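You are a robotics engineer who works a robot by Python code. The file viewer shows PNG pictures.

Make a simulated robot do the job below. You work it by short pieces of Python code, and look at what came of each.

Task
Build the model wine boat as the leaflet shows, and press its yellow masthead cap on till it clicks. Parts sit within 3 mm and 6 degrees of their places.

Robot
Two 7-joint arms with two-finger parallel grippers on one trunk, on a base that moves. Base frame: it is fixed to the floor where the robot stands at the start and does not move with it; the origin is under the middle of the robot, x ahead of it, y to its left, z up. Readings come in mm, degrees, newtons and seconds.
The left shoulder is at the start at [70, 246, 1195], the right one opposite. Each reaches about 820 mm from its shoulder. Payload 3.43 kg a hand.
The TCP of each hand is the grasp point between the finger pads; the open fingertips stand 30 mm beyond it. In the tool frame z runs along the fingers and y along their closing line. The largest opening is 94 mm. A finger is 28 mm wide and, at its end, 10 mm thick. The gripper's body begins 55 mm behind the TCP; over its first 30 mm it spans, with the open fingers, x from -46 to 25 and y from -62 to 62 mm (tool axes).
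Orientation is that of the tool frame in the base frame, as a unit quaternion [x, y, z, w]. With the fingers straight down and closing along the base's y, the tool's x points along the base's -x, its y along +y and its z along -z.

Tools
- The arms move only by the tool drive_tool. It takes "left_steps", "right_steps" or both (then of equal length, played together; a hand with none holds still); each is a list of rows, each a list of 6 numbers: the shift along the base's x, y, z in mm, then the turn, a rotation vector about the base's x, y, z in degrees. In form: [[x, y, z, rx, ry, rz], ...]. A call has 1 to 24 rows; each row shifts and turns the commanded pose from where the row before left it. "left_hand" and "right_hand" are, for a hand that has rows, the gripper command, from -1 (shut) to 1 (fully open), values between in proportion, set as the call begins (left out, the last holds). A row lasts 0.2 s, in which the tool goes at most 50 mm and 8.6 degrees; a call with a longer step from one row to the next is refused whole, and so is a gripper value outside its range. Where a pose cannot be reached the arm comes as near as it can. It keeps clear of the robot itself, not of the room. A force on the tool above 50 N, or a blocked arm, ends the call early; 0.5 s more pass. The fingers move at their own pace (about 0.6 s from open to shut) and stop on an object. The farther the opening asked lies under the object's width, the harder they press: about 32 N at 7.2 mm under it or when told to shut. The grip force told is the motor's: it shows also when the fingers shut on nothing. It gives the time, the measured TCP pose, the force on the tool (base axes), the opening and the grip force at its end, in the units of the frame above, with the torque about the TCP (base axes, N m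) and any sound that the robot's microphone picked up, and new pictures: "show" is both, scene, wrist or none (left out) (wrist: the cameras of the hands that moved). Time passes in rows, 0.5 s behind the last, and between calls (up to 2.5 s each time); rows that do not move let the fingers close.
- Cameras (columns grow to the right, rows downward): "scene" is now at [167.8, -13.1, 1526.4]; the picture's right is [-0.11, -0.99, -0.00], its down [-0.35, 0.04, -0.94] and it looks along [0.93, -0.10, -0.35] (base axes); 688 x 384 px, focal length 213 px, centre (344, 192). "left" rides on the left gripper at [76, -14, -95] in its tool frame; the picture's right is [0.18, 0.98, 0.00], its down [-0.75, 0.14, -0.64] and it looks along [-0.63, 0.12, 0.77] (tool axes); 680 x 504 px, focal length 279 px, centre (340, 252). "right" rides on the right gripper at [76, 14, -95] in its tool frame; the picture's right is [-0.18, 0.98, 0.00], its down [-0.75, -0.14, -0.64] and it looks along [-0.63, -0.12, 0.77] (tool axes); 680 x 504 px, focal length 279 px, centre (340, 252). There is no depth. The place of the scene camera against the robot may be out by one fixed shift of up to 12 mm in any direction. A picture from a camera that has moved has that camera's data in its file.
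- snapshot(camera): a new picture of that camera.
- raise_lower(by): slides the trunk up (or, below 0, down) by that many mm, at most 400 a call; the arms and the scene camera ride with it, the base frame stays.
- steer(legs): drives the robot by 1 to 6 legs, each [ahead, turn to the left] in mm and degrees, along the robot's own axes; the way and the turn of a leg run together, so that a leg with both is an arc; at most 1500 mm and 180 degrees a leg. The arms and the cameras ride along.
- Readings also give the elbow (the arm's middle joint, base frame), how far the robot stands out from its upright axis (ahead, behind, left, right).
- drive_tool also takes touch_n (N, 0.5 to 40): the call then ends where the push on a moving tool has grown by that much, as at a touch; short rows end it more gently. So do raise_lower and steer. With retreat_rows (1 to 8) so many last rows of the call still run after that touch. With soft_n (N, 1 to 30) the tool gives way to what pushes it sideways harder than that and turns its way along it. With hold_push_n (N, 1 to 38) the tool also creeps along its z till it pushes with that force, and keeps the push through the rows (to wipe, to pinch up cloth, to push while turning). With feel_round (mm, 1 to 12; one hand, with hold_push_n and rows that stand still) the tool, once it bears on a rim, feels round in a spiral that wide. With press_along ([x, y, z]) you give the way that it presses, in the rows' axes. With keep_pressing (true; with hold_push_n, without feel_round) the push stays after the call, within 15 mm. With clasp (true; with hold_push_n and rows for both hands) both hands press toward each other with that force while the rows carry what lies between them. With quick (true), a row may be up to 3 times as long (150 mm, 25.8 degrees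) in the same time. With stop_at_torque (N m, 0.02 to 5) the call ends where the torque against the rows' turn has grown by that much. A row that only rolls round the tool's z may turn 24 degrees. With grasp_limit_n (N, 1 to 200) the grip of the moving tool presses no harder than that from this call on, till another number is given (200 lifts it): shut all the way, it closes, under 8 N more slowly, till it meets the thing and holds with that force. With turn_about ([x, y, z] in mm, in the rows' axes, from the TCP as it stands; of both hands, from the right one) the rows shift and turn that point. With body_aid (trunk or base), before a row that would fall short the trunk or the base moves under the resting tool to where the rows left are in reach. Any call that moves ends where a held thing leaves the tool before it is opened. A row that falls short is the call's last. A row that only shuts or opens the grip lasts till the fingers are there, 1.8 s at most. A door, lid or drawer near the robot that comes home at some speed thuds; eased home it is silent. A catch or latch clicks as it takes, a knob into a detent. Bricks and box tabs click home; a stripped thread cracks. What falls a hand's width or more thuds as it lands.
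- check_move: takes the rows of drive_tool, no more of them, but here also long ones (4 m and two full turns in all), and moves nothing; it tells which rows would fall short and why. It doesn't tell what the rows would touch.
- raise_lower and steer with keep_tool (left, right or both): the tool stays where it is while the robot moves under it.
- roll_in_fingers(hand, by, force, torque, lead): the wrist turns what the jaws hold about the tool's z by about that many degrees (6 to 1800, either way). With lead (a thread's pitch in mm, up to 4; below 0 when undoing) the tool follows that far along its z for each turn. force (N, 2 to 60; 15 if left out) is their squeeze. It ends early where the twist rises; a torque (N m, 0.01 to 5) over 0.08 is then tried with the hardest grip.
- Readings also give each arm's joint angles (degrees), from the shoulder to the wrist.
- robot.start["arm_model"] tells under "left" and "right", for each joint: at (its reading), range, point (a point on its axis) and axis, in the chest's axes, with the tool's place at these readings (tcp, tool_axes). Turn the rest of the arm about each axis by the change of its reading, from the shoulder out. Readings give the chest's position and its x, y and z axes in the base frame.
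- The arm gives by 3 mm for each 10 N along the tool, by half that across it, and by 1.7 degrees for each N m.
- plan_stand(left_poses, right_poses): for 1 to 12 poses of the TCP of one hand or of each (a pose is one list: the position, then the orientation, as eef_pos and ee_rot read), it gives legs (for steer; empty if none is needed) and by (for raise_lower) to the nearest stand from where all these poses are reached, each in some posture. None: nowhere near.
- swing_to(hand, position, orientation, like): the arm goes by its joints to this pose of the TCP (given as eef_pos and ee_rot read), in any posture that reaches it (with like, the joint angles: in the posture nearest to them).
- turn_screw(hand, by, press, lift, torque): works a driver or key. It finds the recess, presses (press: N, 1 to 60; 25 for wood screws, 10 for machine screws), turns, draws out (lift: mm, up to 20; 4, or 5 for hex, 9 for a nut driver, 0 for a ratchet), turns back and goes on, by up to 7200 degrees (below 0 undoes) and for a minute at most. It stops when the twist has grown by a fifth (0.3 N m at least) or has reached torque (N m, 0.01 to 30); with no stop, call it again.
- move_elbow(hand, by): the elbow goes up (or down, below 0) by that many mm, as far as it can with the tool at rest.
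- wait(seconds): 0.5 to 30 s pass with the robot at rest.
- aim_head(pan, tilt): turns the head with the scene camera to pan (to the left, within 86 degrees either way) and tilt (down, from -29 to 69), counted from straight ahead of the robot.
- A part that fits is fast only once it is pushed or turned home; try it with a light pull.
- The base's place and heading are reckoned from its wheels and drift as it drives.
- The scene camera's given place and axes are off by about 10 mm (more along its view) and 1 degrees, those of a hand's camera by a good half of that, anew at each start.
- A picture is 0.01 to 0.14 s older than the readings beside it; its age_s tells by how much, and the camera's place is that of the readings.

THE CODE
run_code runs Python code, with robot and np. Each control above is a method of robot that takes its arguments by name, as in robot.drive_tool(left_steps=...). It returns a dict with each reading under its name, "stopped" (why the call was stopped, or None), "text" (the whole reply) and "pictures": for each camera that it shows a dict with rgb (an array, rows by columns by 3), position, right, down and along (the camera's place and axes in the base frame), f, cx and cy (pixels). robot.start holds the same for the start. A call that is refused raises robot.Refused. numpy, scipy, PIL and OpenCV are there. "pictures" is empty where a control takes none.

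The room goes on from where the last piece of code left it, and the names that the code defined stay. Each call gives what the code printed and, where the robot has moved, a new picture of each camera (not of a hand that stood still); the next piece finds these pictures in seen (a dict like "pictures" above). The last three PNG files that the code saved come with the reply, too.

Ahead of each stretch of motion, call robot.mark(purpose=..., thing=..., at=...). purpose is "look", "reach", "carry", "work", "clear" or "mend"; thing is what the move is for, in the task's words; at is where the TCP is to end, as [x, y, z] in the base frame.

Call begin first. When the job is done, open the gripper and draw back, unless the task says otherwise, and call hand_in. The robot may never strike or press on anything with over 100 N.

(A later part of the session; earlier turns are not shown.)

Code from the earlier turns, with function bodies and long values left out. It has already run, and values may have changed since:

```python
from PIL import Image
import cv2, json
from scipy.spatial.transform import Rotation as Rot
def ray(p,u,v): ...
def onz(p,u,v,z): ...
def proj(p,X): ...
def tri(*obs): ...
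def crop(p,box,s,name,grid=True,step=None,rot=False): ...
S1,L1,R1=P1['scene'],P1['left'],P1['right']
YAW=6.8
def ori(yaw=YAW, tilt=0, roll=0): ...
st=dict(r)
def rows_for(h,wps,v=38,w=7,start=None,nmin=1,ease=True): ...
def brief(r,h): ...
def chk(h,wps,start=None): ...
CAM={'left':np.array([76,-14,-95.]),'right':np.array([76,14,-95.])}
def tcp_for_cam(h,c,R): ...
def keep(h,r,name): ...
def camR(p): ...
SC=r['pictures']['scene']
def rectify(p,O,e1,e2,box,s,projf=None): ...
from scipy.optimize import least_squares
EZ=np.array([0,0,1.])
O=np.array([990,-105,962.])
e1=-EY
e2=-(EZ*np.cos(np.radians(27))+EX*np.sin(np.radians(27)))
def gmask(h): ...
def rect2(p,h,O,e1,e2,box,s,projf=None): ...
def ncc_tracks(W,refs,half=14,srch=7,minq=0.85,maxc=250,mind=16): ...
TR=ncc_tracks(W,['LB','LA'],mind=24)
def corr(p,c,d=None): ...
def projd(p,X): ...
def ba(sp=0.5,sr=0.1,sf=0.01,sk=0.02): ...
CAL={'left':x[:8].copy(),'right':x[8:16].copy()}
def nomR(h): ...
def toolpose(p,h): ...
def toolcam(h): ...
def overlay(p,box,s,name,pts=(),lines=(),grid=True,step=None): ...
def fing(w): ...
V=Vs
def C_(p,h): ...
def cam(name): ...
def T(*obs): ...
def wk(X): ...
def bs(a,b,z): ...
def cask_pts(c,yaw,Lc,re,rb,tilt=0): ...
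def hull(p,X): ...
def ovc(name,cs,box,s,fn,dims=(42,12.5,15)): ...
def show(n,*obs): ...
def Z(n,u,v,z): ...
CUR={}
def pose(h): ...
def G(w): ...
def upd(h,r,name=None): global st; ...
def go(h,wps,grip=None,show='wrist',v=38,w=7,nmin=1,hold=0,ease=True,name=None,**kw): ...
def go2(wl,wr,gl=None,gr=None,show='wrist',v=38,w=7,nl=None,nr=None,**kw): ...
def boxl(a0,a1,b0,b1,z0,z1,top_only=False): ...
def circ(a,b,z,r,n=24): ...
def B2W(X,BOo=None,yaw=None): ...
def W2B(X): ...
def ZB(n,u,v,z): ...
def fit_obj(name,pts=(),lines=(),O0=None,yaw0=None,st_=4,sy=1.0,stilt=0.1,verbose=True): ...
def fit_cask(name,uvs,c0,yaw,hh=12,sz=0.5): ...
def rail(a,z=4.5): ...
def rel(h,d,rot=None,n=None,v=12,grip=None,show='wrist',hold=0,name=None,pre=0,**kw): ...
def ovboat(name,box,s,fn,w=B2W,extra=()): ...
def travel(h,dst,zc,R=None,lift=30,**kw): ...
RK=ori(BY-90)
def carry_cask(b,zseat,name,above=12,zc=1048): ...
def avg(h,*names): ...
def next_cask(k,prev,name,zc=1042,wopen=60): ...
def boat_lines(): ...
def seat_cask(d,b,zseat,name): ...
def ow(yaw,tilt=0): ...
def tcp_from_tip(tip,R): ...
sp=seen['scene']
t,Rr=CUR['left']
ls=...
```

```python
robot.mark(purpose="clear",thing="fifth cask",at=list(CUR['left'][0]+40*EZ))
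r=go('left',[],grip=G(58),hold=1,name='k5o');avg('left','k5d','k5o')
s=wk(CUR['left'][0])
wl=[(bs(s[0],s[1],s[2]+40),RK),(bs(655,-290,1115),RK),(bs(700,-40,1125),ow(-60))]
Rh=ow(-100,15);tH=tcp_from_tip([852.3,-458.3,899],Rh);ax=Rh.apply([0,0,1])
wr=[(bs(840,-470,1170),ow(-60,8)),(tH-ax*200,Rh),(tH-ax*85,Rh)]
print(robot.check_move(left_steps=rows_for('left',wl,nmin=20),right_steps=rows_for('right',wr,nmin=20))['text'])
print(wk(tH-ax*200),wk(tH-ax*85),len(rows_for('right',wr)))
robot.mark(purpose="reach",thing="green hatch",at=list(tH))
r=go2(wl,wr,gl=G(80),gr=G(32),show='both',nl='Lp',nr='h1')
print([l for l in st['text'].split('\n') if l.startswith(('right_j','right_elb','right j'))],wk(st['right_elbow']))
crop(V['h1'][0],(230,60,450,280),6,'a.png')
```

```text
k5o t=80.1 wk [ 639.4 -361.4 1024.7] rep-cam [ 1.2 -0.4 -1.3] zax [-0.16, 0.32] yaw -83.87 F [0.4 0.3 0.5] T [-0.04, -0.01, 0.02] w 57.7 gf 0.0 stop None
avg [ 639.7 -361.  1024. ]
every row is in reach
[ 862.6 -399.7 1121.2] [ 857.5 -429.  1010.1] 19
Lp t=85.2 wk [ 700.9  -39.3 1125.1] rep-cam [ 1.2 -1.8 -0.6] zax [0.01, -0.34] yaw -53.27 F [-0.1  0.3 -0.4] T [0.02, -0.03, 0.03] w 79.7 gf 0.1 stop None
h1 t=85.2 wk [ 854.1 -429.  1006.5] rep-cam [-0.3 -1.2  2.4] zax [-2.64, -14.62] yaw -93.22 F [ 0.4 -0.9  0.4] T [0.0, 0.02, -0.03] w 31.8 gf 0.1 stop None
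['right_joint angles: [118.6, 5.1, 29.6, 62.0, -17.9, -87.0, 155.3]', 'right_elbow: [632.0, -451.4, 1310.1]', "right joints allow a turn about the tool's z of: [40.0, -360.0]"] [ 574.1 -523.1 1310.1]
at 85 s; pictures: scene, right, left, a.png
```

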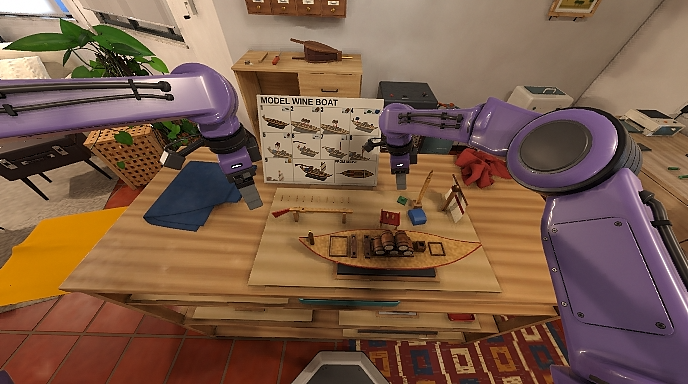

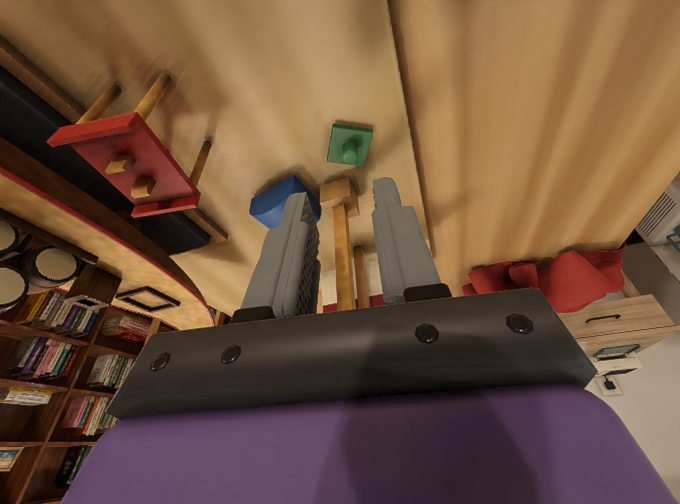

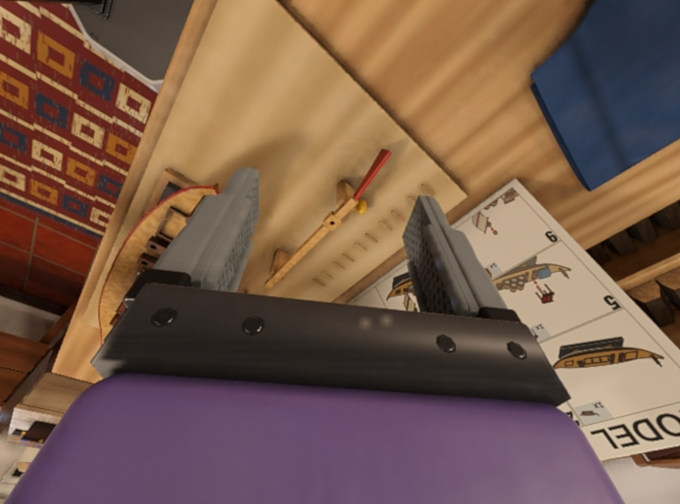

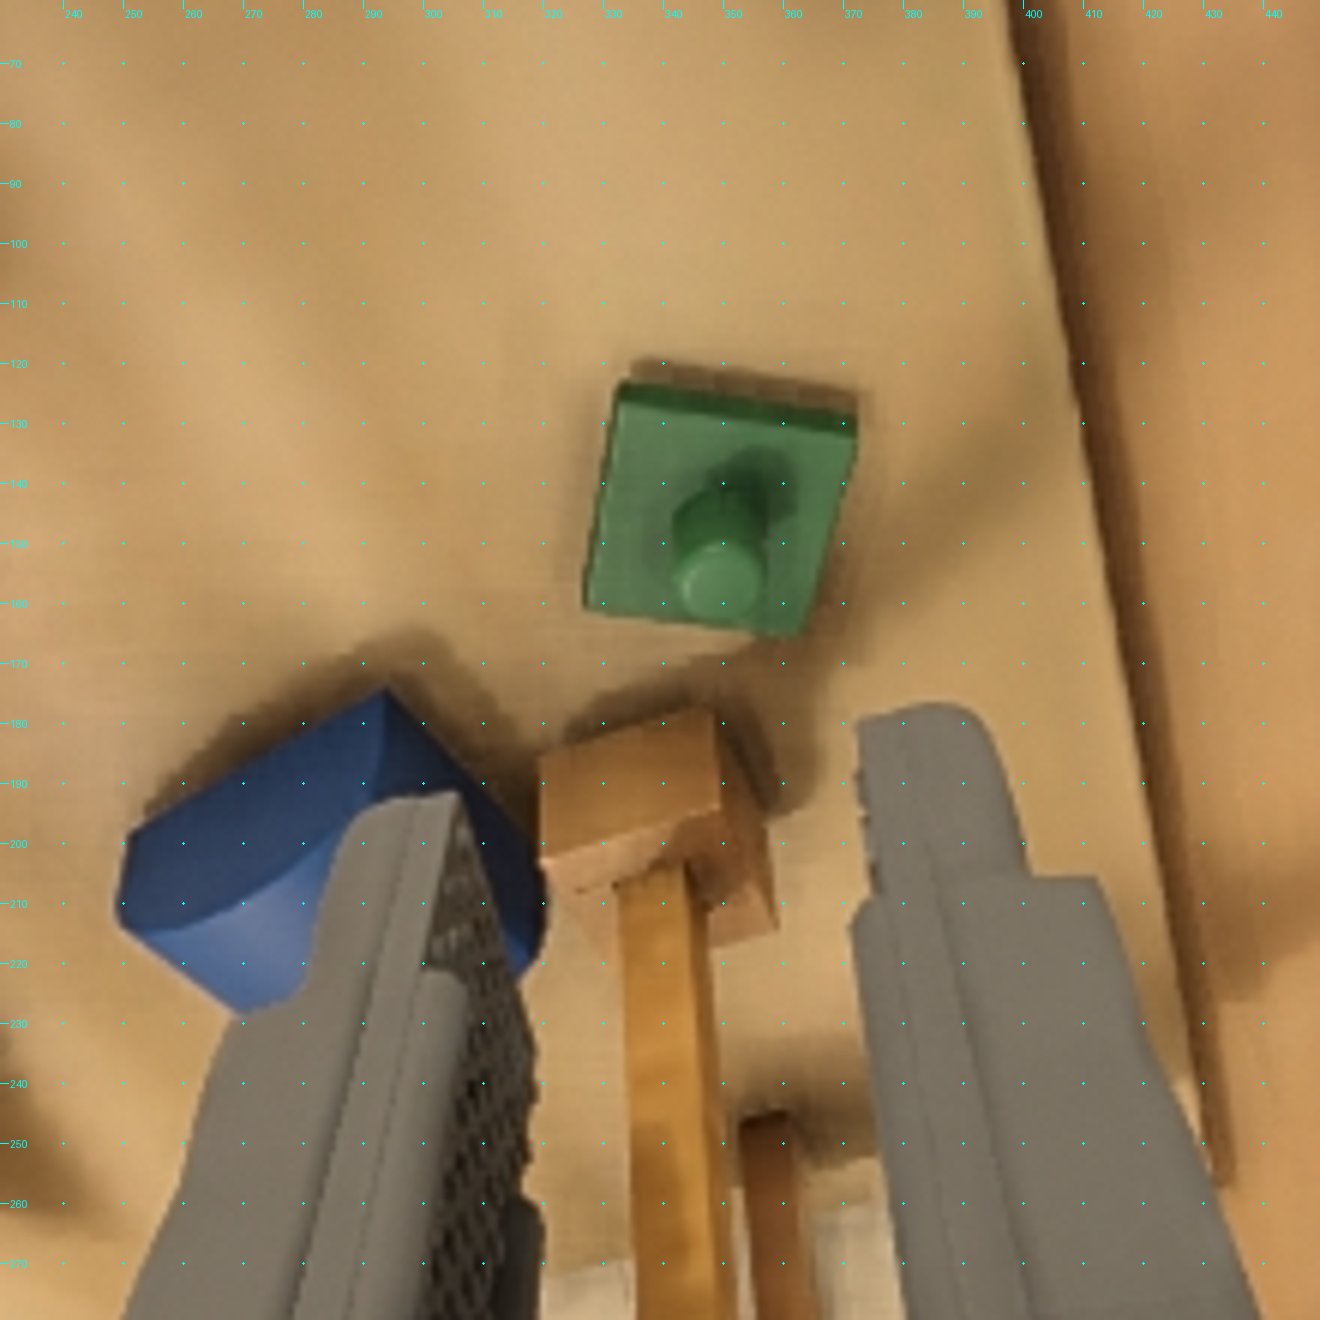

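```python
def blob(p,u,v,r=16):
    g=cv2.cvtColor(p['rgb'],cv2.COLOR_RGB2GRAY)[int(v)-r:int(v)+r+1,int(u)-r:int(u)+r+1]
    return cv2.resize(np.clip(g.astype(float)*3,0,255).astype(np.uint8),None,fx=10,fy=10,interpolation=cv2.INTER_CUBIC)
SL=[(163,317),(252,325),(446,343),(517,350)];SR=[(160,361),(230,354),(427,333),(519,324)]
im=np.vstack([np.hstack([blob(V['k2a'][0],*q) for q in SL]),np.hstack([blob(V['h1'][0],*q) for q in SR])])
im=cv2.cvtColor(im,cv2.COLOR_GRAY2RGB)
for i in range(4):
    for j in range(2): cv2.drawMarker(im,(165+330*i,165+330*j),(0,255,0),cv2.MARKER_CROSS,200,1)
Image.fromarray(im).save('a.png')
crop(V['h1'][0],(40,60,220,230),8,'b.png')
crop(V['h1'][0],(0,210,200,320),8,'c.png')
```

```text
at 85 s; pictures: a.png, b.png, c.png
```

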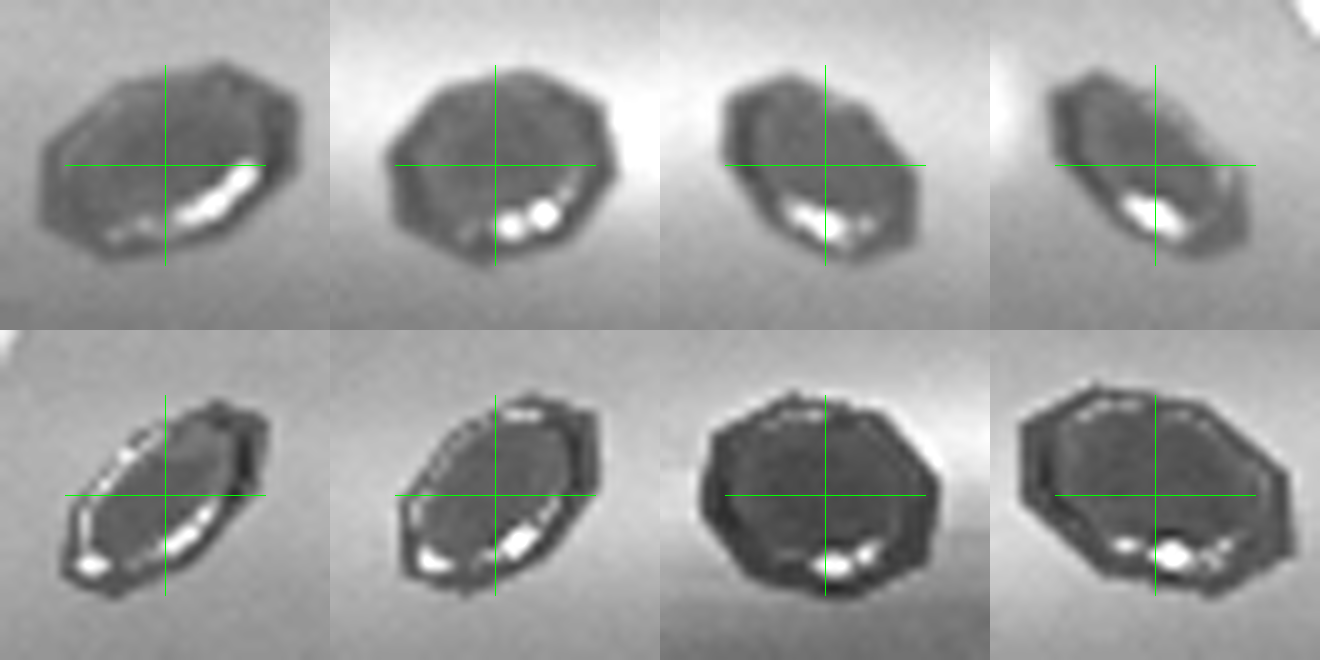

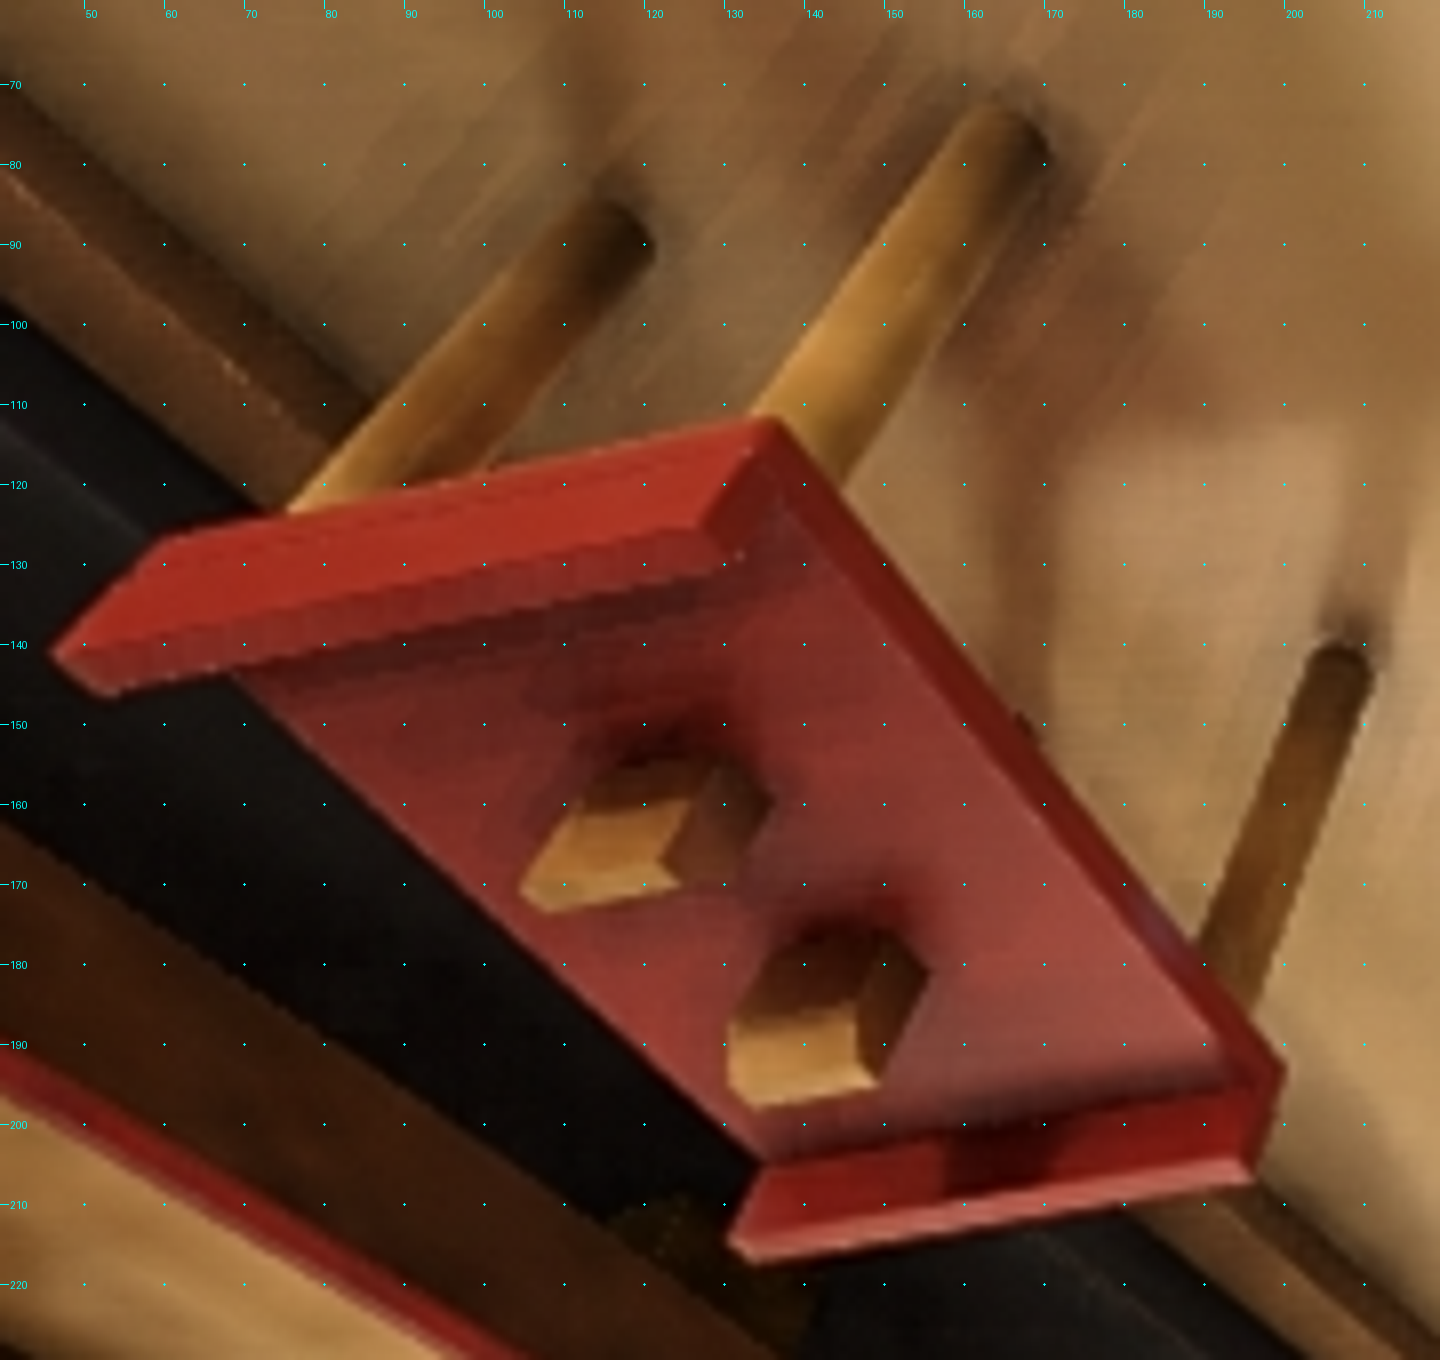

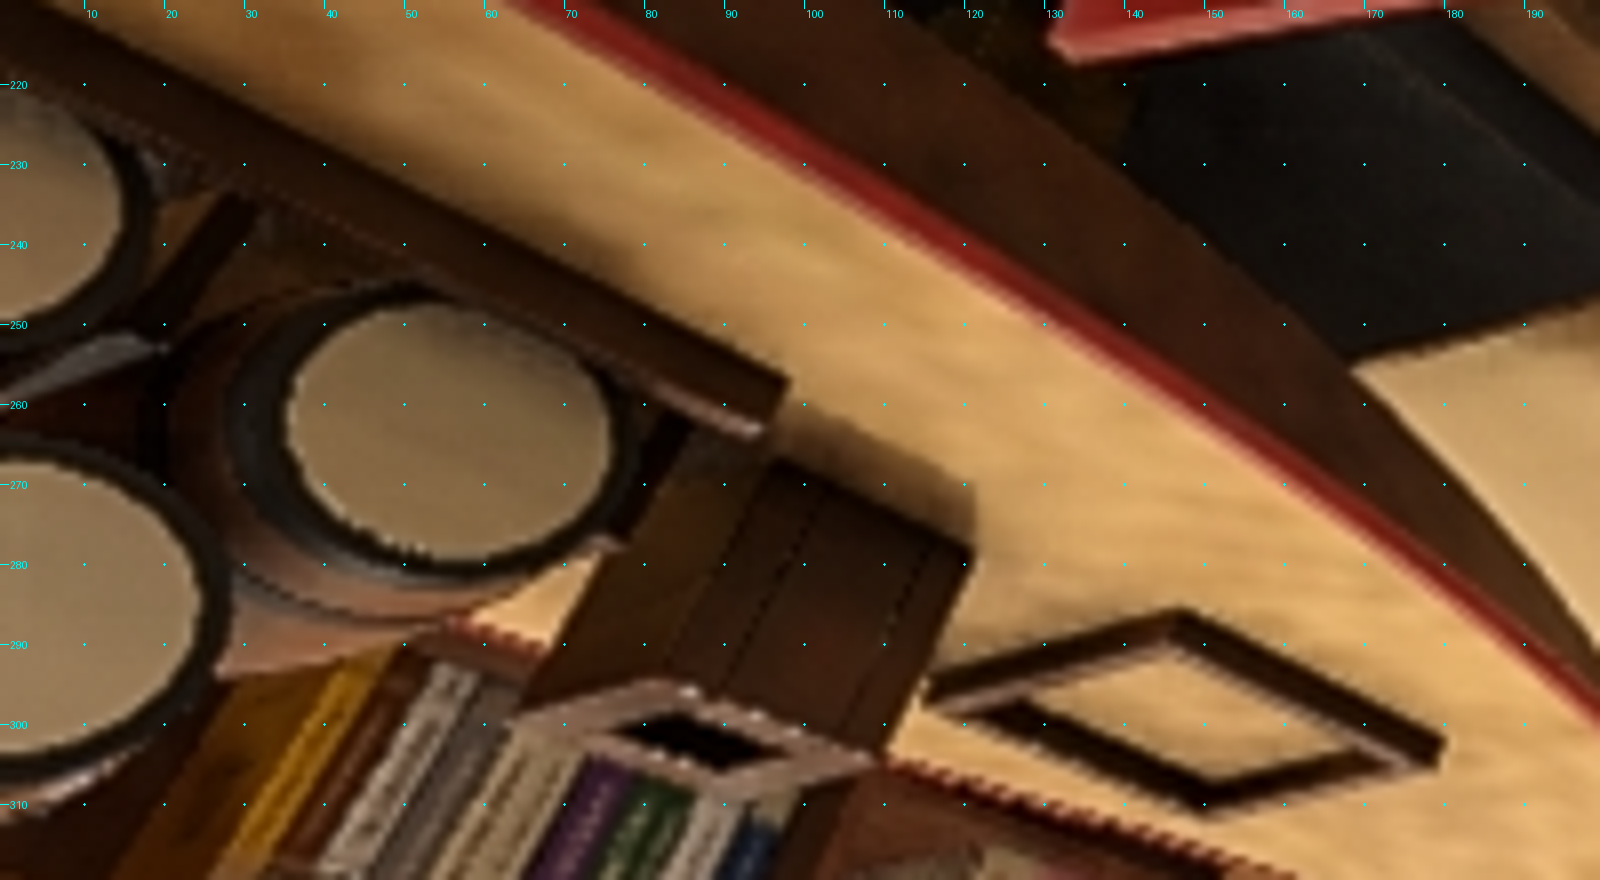

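```python
LM={
'h1':[('k1c',552,202),('R2',472.5,142),('L1',160,165.7),('R1',417,255.7),('h1',332.3,126.3)],
'h2':[('k1c',523,221.5),('R2',454,133.5),('L1',138,152.5),('R1',403,251.3),('h1',327.3,161.3)],
'h3':[('k1c',536.5,236.5),('R2',442.5,153),('L1',131,167),('R1',395.5,262.7),('h1',363.3,165.5)],
'h4':[('k1c',565.5,218.5),('R2',459.5,162),('L1',152.5,179.5),('R1',409,266.7),('h1',372.5,132.3)],
'h1b':[('h1',332.8,122.5),('k1c',550.3,200)],
'knob':[('k1c',551,226.5),('R2',459.7,152.5),('L1',140.7,169.7),('R1',407.5,263),('h1',349.3,156.3)],
'holdNL':[('R2',437.5,127.3),('L1',106,139.5),('k1c',500,248),('R1',390,252.3),('h1',319.3,202.7)],
'holdNR':[('R2',414,131),('L1',83.5,136),('R1',374,253.5),('k1c',487.5,267)],
'holdFL':[('h1',349.5,194),('k1c',523,252),('R1',390.5,263)],
'holdFLb':[('h1',348.3,177),('L1',122,156)],
'cabFL':[('k1c',489,218.5),('L1',128.3,127),('h1',293.7,174.3)],
'cabNL':[('k1c',440,219.5),('L1',109,84),('h1',251,198.3)],
'cabNR':[('R2',409,76),('R1',369,221.5)],
'brFL':[('k1c',567.3,131.7),('R2',584.3,63.7),('h1',126.3,125)],
'brNL':[('k1c',510.5,103),('h1',45.7,141)],
'brFR':[('k1c',502.3,206.3),('R2',523.5,64),('L1',129,113),('h1',196.3,207.3)],
'brNR':[('k1c',451.7,187),('L1',125.5,66.5),('h1',133.7,217.3)],
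'brFLb':[('h1',136,111.5),('L1',188.5,126)],
'holeFA':[('L1',260.2,28.9),('LC',41.3,192.4),('R1',569,157.8),('k3c',412.5,69.3),('k5c',417.3,17)],
'holeFF':[('L1',219.8,19.6),('LC',66.5,237),('R1',537,163),('k3c',389.3,149.3),('k5c',395.5,99),('k4c',420,19.8)],
'holeNA':[('R1',584,114.5),('k3c',302,45.5)],
'holeNF':[('R1',548.5,121),('k3c',295.3,132.3),('k5c',309,81.7)],
'frFF':[('R1',365,185),('k1c',341,285),('h1',179,305)],
'frNF':[('R1',361,156.5),('k1c',298.5,281.5),('h1',150.3,311.7)],
'frFA':[('R1',394,180.5),('k1c',349,253.5),('h1',145.3,289),('k4c',344,267.3)],
'frNA':[('R1',392,152),('k1c',302.7,248),('h1',114.5,297.5),('k4c',300.7,262.3)],
'sockFF':[('R1',411,179),('k1c',344,252),('h1',109,304.3)],
'sockNA':[('R1',429,159.5),('h1',63,299.3),('k4c',313.3,243)],
'sockFA':[('R1',429,176.3),('h1',82.5,294.3),('k4c',343,246.5)],
'oarhole':[('L1',388.8,162),('R1',654.5,204.2),('k3a',89.5,177.5),('k4a',132,285.5),('Lp',332.5,223)],
}
FT={'left':[(-1,94.1,1,242.5,167),(1,94.1,1,430.5,197),(-1,59.7,1,278.5,171.8),(1,59.7,1,400.3,191.7),(-1,39.8,1,299.5,175),(1,39.8,1,381,188.5),(1,94.1,-1,413.5,237),(1,59.7,-1,385.7,234)],
    'right':[(-1,93.8,1,248.5,202.7),(1,93.8,1,437,168),(-1,31.8,1,306,191.5),(1,31.8,1,372.5,179.5),(-1,93.8,-1,267,242)]}
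SC_={'left':[(163.5,316.7),(252.7,325.3),(445.5,343.3),(516.5,350)],'right':[(160,361.5),(230.6,354.1),(426.5,333.2),(519.2,323.6)]}
def toolcam_(h,c):
    R=nomR(h);return corr(dict(position=CAM[h],right=R[:,0],down=R[:,1],along=R[:,2],f=279.4,cx=340.,cy=252.),c)
def gba():
    nm=sorted({o[0] for l in LM.values() for o in l}|{n for t in TR for n in t});ks=list(LM)
    X0=[T(*LM[k])[0] for k in ks]
    TRs=TR[::2];P0_=[]
    for t in TRs:
        n=next(iter(t));o,d=ray(V[n][0],*t[n]);nn=np.cross(e1,e2);X=o+d*((O-o)@nn)/(d@nn);P0_.append([(X-O)@e1,(X-O)@e2])
    x0=np.r_[CAL['left'][:6],CAL['right'][:6],[13,29.5,0,20,-60,22,45],[3,0,-0.05],np.zeros(6*len(nm)),np.ravel(X0),np.ravel(P0_)]
    i1=22+6*len(nm);i2=i1+3*len(ks)
    def f(x,rep=False):
        cal={'left':np.r_[x[:6],0,0],'right':np.r_[x[6:12],0,0]};g=x[12:19];pl=x[19:22];D=x[22:i1].reshape(-1,6);X=x[i1:i2].reshape(-1,3);P=x[i2:].reshape(-1,2)
        cs={n:corr(V[n][0],cal[V[n][1]],D[i]) for i,n in enumerate(nm)};res=[]
        for k,Xk in zip(ks,X):
            e=np.array([projd(cs[n],Xk)-(u,v) for n,u,v in LM[k]]);res.append(e.ravel()/0.6)
            if rep: print(k,wk(Xk),np.round(np.linalg.norm(e,axis=1),1))
        XL=O+P[:,:1]*e1+P[:,1:]*e2+(pl[0]+P[:,:1]*pl[1]+P[:,1:]*pl[2])*np.cross(e1,e2)
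        for n in ('L1','LA','LB','LC','R1'):
            ii=[i for i,t in enumerate(TRs) if n in t];res.append((projd(cs[n],XL[ii])-np.array([TRs[i][n] for i in ii])).ravel()/0.25)
        for h in cal:
            tc=toolcam_(h,cal[h])
            e=np.array([projd(tc,[sx*g[0],s*(w_/2+g[2]),g[1]])-(u,v) for s,w_,sx,u,v in FT[h]]);res.append(e.ravel()/0.6)
            e2_=projd(tc,[[g[3],y,g[4]] for y in (-g[6],-g[5],g[5],g[6])])-SC_[h];res.append(e2_.ravel()/0.4)
            if rep: print(h,np.round(np.linalg.norm(e,axis=1),1),np.round(np.linalg.norm(e2_,axis=1),1),tc['position'])
            res.append(cal[h][:6]/([4]*3+[0.6]*3))
        res+=[(D/([1.0]*3+[0.15]*3)).ravel(),[(g[0]-13.5)/1,(g[1]-30)/0.7,g[2]/1]]
        if rep: print('g',g);[print(n,wk(d[:3]),np.round(d[3:],2).tolist()) for n,d in zip(nm,D)]
        return np.concatenate(res)
    s=least_squares(f,x0,loss='soft_l1',x_scale='jac',max_nfev=25);f(s.x,True);x=s.x
    print(np.round(x[:12],2).tolist())
    return {'left':np.r_[x[:6],0,0],'right':np.r_[x[6:12],0,0]},dict(zip(nm,x[22:i1].reshape(-1,6))),dict(zip(ks,x[i1:i2].reshape(-1,3)))
CAL2,DD,PT=gba()
```

```text
h1 [ 847.9 -438.4  896.2] [0.5 0.7 0.6 0.2 1. ]
h2 [ 832.9 -463.2  896.8] [0.5 0.1 0.8 0.6 0. ]
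h3 [ 857.  -477.6  897.6] [0.4 1.8 1.5 0.5 1.2]
h4 [ 872.4 -453.3  896.7] [0.8 0.1 1.  0.4 0.5]
h1b [ 848.2 -436.9  894.2] [0.2 1.7]
knob [ 852.6 -458.   908.2] [0.8 1.1 1.4 0.7 0.9]
holdNL [ 815.1 -487.9  912.8] [0.6 2.  0.1 0.3 0.5]
holdNR [ 814.5 -515.2  912.6] [0.2 1.1 0.6 1.5]
holdFL [ 841.5 -488.4  912.6] [0.2 0.9 0.2]
holdFLb [ 842.1 -487.7  893.2] [0.3 0.8]
cabFL [ 800.8 -467.2  893.3] [0.1 1.4 0.6]
cabNL [ 752.5 -476.4  892.9] [0.  1.2 0.4]
cabNR [ 760.6 -515.4  890.5] [0.2 0.1]
brFL [ 771.5 -368.2  954. ] [0.5 1.2 0.8]
brNL [ 729.9 -359.6  953.8] [1.8 1.5]
brFR [ 760.1 -423.   953.7] [0.8 0.2 1.2 0. ]
brNR [ 717.5 -414.4  953.5] [1.1 2.9 0.4]
brFLb [ 768.1 -369.6  938.4] [0.1 0.2]
holeFA [ 663.1 -279.6  971. ] [2.3 2.1 3.  1.1 0.8]
holeFF [ 662.9 -314.   970.3] [2.3 3.6 2.  1.2 1.3 0.4]
holeNA [ 617.2 -279.2  966.5] [1.1 0.6]
holeNF [ 617.1 -313.7  967.4] [0.8 1.4 0.5]
frFF [ 657.  -513.   962.4] [0.7 0.6 0.1]
frNF [ 620.3 -513.2  962.5] [0.9 1.5 0.4]
frFA [ 657.1 -477.1  962.4] [0.2 0.  0.2 0.4]
frNA [ 620.9 -476.9  962.7] [0.2 0.2 0.2 0.4]
sockFF [ 649.8 -459.7  981.7] [0.8 0.4 0.4]
sockNA [ 628.7 -440.1  981.5] [0.6 0.1 0.5]
sockFA [ 649.3 -440.2  981.6] [0.4 0.6 0.2]
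oarhole [ 767.5 -130.3  948.7] [1.  1.4 0.2 0.4 0.6]
left [0.9 2.1 1.7 3.4 2.  2.8 2.4 3. ] [ 3.5  3.7 15.6 14.5] [  77.7  -11.6 -100.2]
right [1.7 2.8 2.2 1.6 1.6] [10.6 14.8  7.  10.7] [ 76.7  12.3 -95.9]
g [ 13.6  29.9   0.6  19.6 -60.5  22.2  42.3]
L1 [ 0.5 -0.  -1. ] [0.01, 0.01, 0.01]
LA [-0.3 -0.  -0.5] [-0.0, 0.07, -0.01]
LB [-0.1 -0.2 -0.2] [-0.02, 0.04, -0.03]
LC [-0.4 -0.1 -0.2] [-0.03, 0.04, -0.03]
Lp [-0.5 -0.2 -0.1] [-0.02, 0.05, -0.05]
R1 [ 0.  -0.1 -0.2] [-0.02, 0.02, -0.01]
R2 [0.  0.3 0.3] [0.04, 0.0, 0.02]
h1 [-0.  -0.1  0.3] [-0.08, 0.02, -0.01]
k1c [-0.4 -0.1 -0.5] [-0.0, 0.08, -0.08]
k3a [ 0.2 -0.2 -0. ] [-0.03, -0.03, 0.04]
k3c [ 0.1 -0.2 -0.3] [-0.05, -0.03, -0.05]
k4a [-0.1  1.2 -0.3] [0.08, 0.01, -0.06]
k4c [ 0.2  0.1 -0.2] [0.04, -0.03, 0.15]
k5c [-0.4 -0.3 -0.3] [-0.08, 0.08, -0.03]
[2.62, 2.44, -4.79, -0.37, -0.17, 0.81, -1.75, 0.34, -0.95, -0.31, -0.57, 0.29]
at 85 s; pictures: none, as the robot has not moved
```

```python
_ls=least_squares
def least_squares(f,x0,**k):
    if k.get('max_nfev')==25:
        s=_ls(f,x0,x_scale='jac',max_nfev=30);return _ls(f,s.x,loss='soft_l1',f_scale=2,x_scale='jac',max_nfev=40)
    return _ls(f,x0,**k)
CAL2,DD,PT=gba()
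```

```text
h1 [ 847.6 -438.6  895.9] [0.2 0.6 0.7 0.1 0.5]
h2 [ 832.6 -463.3  896.6] [0.  0.2 0.5 0.4 0.4]
h3 [ 856.8 -477.9  897.1] [0.1 2.1 0.4 0.3 1.2]
h4 [ 872.3 -453.6  896.3] [0.3 0.3 0.2 0.3 0.1]
h1b [ 847.9 -438.3  892.1] [0.3 0.4]
knob [ 852.4 -458.2  907.9] [0.2 0.8 0.4 0.5 0.4]
holdNL [ 814.5 -488.   912.5] [0.5 0.5 0.4 0.6 0.1]
holdNR [ 814.5 -514.9  911.8] [0.4 0.2 0.3 0.7]
holdFL [ 840.9 -489.3  911.9] [0.2 0.3 0.6]
holdFLb [ 842.2 -486.5  895. ] [0.3 0.4]
cabFL [ 800.4 -467.6  892.5] [0.2 0.5 0.2]
cabNL [ 752.  -476.   892.7] [0.4 0.4 0.1]
cabNR [ 759.4 -515.2  891.8] [0.1 0.1]
brFL [ 770.4 -368.3  953.9] [0.1 0.  0.1]
brNL [ 728.  -359.4  953.9] [0.1 0.1]
brFR [ 759.6 -422.8  954. ] [0.7 0.1 0.8 0.2]
brNR [ 716.6 -414.1  953.9] [0.4 0.4 0.3]
brFLb [ 768.6 -368.9  939.8] [0.1 0.2]
holeFA [ 663.2 -280.7  970. ] [0.1 0.2 0.1 0.1 0.2]
holeFF [ 662.9 -314.6  970.2] [0.1 0.3 0.1 0.1 0.2 0.1]
holeNA [ 617.  -280.2  970.1] [0.1 0. ]
holeNF [ 616.6 -314.1  970.1] [0.2 0.2 0.1]
frFF [ 655.9 -512.2  963.3] [0.2 0.  0.1]
frNF [ 619.4 -512.1  963.7] [0.6 0.8 0.5]
frFA [ 656.3 -476.1  963.3] [0.2 0.1 0.2 0.2]
frNA [ 620.4 -475.6  963.9] [0.4 0.1 0.3 0.1]
sockFF [ 648.8 -458.7  982.9] [0.4 0.3 0.2]
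sockNA [ 628.4 -438.9  983. ] [0.5 0.2 0.2]
sockFA [ 648.9 -439.1  982.9] [0.3 0.4 0.3]
oarhole [ 767.3 -130.9  948.5] [0.  0.5 0.  0.2 0.3]
left [0.1 0.9 0.8 0.7 0.9 0.2 0.3 0.9] [0.1 0.1 0.1 0.1] [ 76.6 -12.4 -99.3]
right [0.7 0.3 0.2 0.4 0.2] [0.1 0.2 0.2 0.1] [ 76.4  14.2 -97.4]
g [ 13.5  30.    0.9  24.2 -64.2  21.6  39.4]
L1 [ 0.7  0.1 -0.7] [0.11, -0.01, -0.05]
LA [-0.5  0.4 -0.5] [0.08, 0.07, -0.01]
LB [-0.1  0.2  0.4] [0.01, -0.02, 0.03]
LC [1.  0.  0.4] [0.0, -0.08, 0.06]
Lp [-0.5 -0.3 -0. ] [-0.04, 0.05, -0.04]
R1 [-0.1  0.1  0.8] [-0.0, -0.03, 0.06]
R2 [-0.1 -0.   0.1] [-0.01, -0.02, 0.03]
h1 [-0.6 -0.3  0.6] [-0.13, 0.1, -0.06]
k1c [-0.5 -0.  -0.2] [0.09, -0.01, -0.08]
k3a [ 0.1 -0.3  0. ] [-0.01, -0.0, 0.01]
k3c [ 0.5 -0.6 -0.3] [-0.02, -0.03, 0.01]
k4a [-0.5  0.8 -0.5] [0.04, 0.01, -0.04]
k4c [0.9 0.6 0.1] [0.05, -0.04, 0.05]
k5c [-0.3 -0.5  0. ] [-0.03, 0.02, -0.02]
[1.72, 2.55, -3.42, -0.32, -0.14, 0.74, 0.12, 1.2, -2.11, -0.09, -0.91, 0.4]
at 85 s; pictures: none, as the robot has not moved
```

```python
CAL=CAL2
BO=bs(639.1,-379.4,960.0);BY=6.25
HS=14.4
def hatch_pts(): return [[-HS,HS,0],[-HS,-HS,0],[HS,-HS,0],[HS,HS,0],[0,0,11.5]]
HO=bs(852.3,-458.3,896.4);HYaw=YAW-31.2
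print([wk(HO+Rot.from_euler('z',HYaw,degrees=True).apply(q)) for q in hatch_pts()])
wh,xf=fit_obj('h1',pts=list(zip(hatch_pts(),[(332.3,126.3),(327.3,161.3),(363.3,165.5),(372.5,132.3),(349.3,156.3)])),O0=HO,yaw0=HYaw,st_=1.2)
fw=Rot.from_euler('z',YAW-100,degrees=True).apply([1,0,0])
tip=wh([0,0,4.4])+2*fw;tH=tip-Rh.apply([0,0,30]);print(wk(tip),wk(tH))
def hatch_lines(): return boxl(-HS,HS,-HS,HS,-4,0,True)+[circ(0,0,11.5,5.5)]
r=go('right',[(tH-ax*4,Rh)],v=16,touch_n=4,hold=1,name='h2')
overlay(cam('h2'),(260,130,430,270),8,'a.png',lines=[projd(cam('h2'),wh(l)) for l in hatch_lines()])
print(wk(st['right_elbow']))
```

```text
[array([ 847.4, -438.5,  896.4]), array([ 832.5, -463.2,  896.4]), array([ 857.2, -478.1,  896.4]), array([ 872.1, -453.4,  896.4]), array([ 852.3, -458.3,  907.9])]
fit [1.35, 0.98, -0.14, 0.34, -0.01, -0.0] res px [0.3, 0.5, -0.2, -0.3, -0.5, -0.4, -0.2, -0.1, 0.4, 0.4]
[ 853.3 -459.3  900.7] [ 854.7 -451.6  929.6]
h2 t=89.0 wk [ 853.9 -452.7  934.7] rep-cam [ 0.3 -0.2 -0.7] zax [-2.53, -14.67] yaw -93.17 F [-0.9  0.1  0.3] T [0.03, 0.02, 0.01] w 31.8 gf 0.1 stop None
[ 584.1 -529.4 1270.3]
at 89 s; pictures: scene, right, a.png
```

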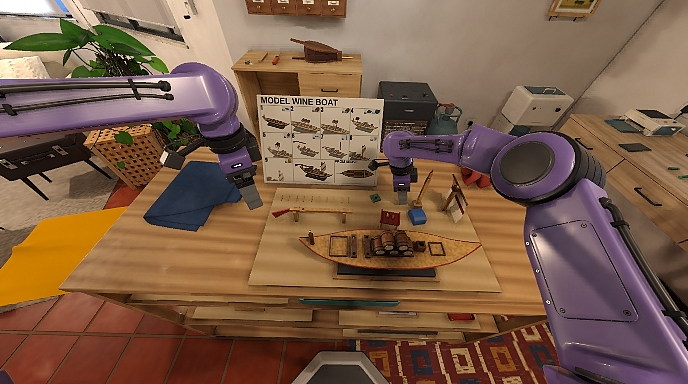

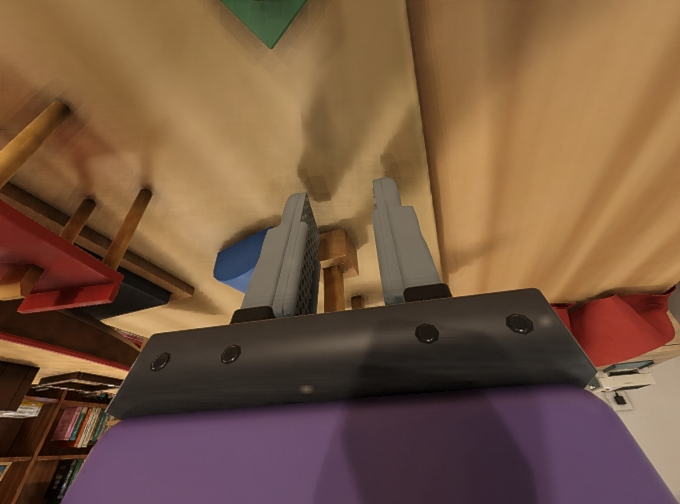

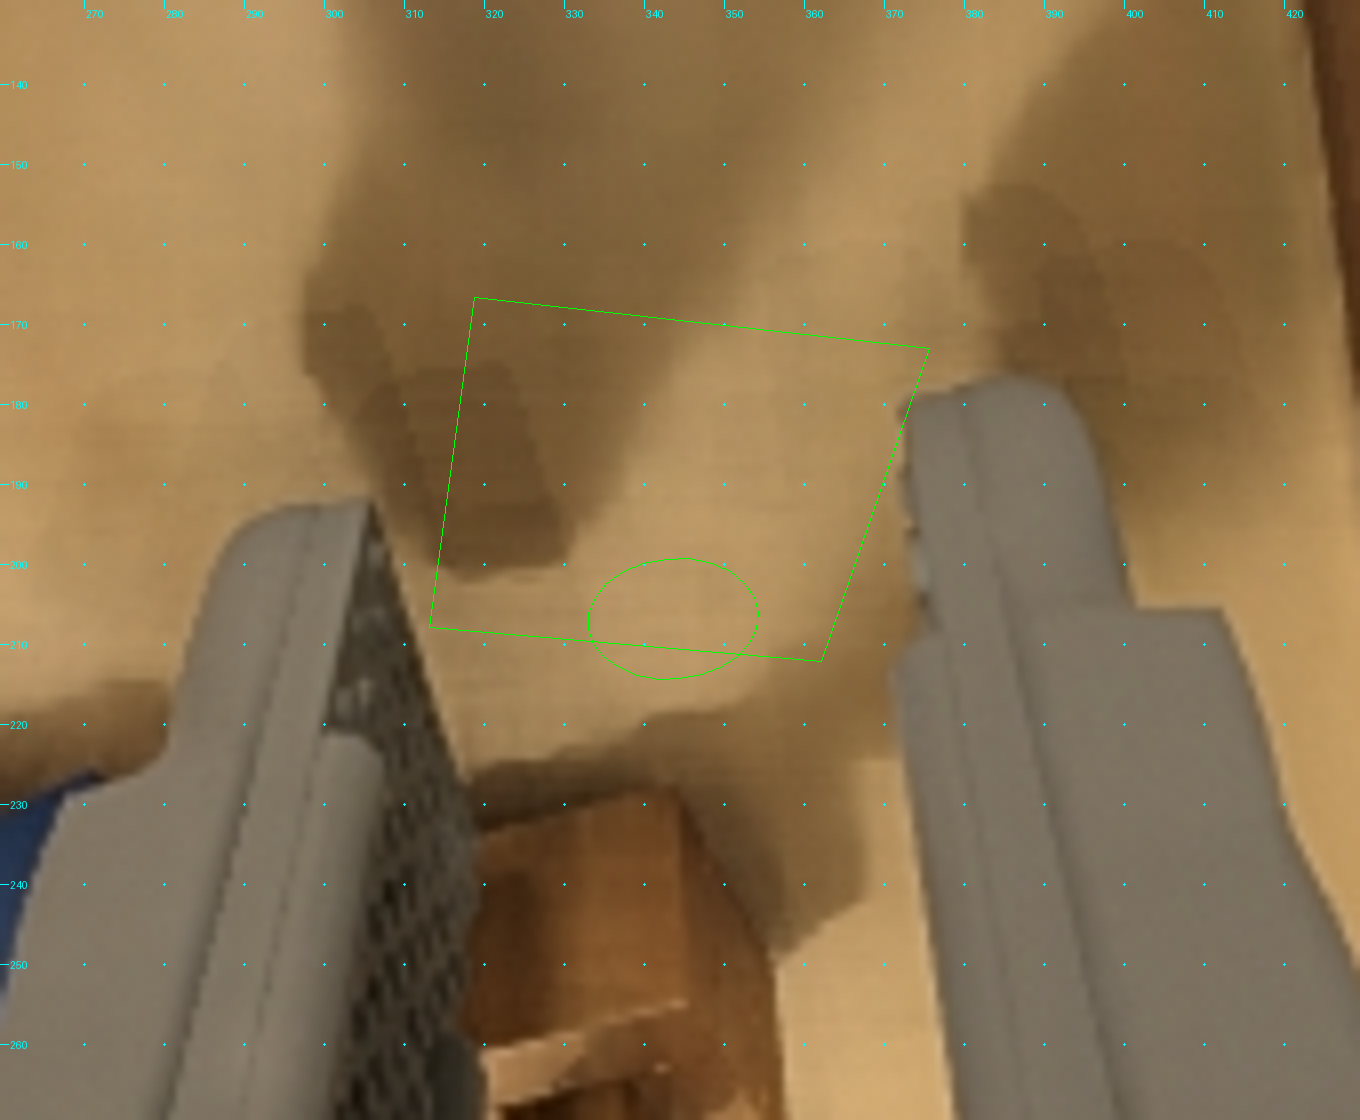

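```python
print(st['text'])
crop(seen['scene'],(350,160,480,270),10,'a.png')
crop(V['h2'][0],(190,0,340,70),9,'b.png')
lp=robot.snapshot(camera='left')['pictures']['left']
print(Z('h2',271.5,48,896.4),Z('h2',222,0,896.4),Z('h2',306,0,896.4))
p=cam('h2')
overlay(p,(0,80,400,330),4,'c.png',pts=[projd(p,PT[k]) for k in PT if k[0]!='h' or k.startswith('hol')])
```

```text
time_s: 89.0
left_eef_pos: [701.9, 42.1, 1124.8]
left_ee_rot: [0.449, 0.894, -0.003, 0.001]
left_wrist_force: [-0.1, -0.3, 0.7]
left_wrist_torque: [0.0, 0.0, 0.0]
left_gripper_width: 79.7
left_finger_force: 0.0
left_joint angles: [145.7, 41.9, 44.0, 108.2, -26.1, -93.5, 13.7]
left_elbow: [428.8, 210.5, 1369.6]
right_eef_pos: [901.8, -348.6, 934.0]
right_ee_rot: [0.72, 0.682, -0.095, 0.09]
right_wrist_force: [-0.9, 0.0, 0.3]
right_wrist_torque: [0.03, 0.02, 0.01]
right_gripper_width: 31.8
right_finger_force: 0.1
right_joint angles: [110.9, 6.1, 27.5, 60.9, -23.9, -78.3, 152.4]
right_elbow: [642.7, -456.5, 1270.3]
right joints allow a turn about the tool's z of: [40.0, -350.0]
trunk travel left (down, up): [-774.0, 66.0]
robot x, y, heading: [265.8, -232.0, 6.9]
stands out: [687.0, 272.0, 528.0, 311.0]
chest position: [263.8, -214.3, 1195.4]
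chest axes: [[0.993, 0.1184, -0.0001], [-0.1184, 0.9928, -0.0174], [-0.002, 0.0173, 0.9998]]
head pan, tilt: [0.0, 48.0]
[ 854.3 -386.5  896.4] [ 847.3 -370.2  896.4] [ 870.9 -379.6  896.4]
at 89 s; pictures: a.png, b.png, c.png
```

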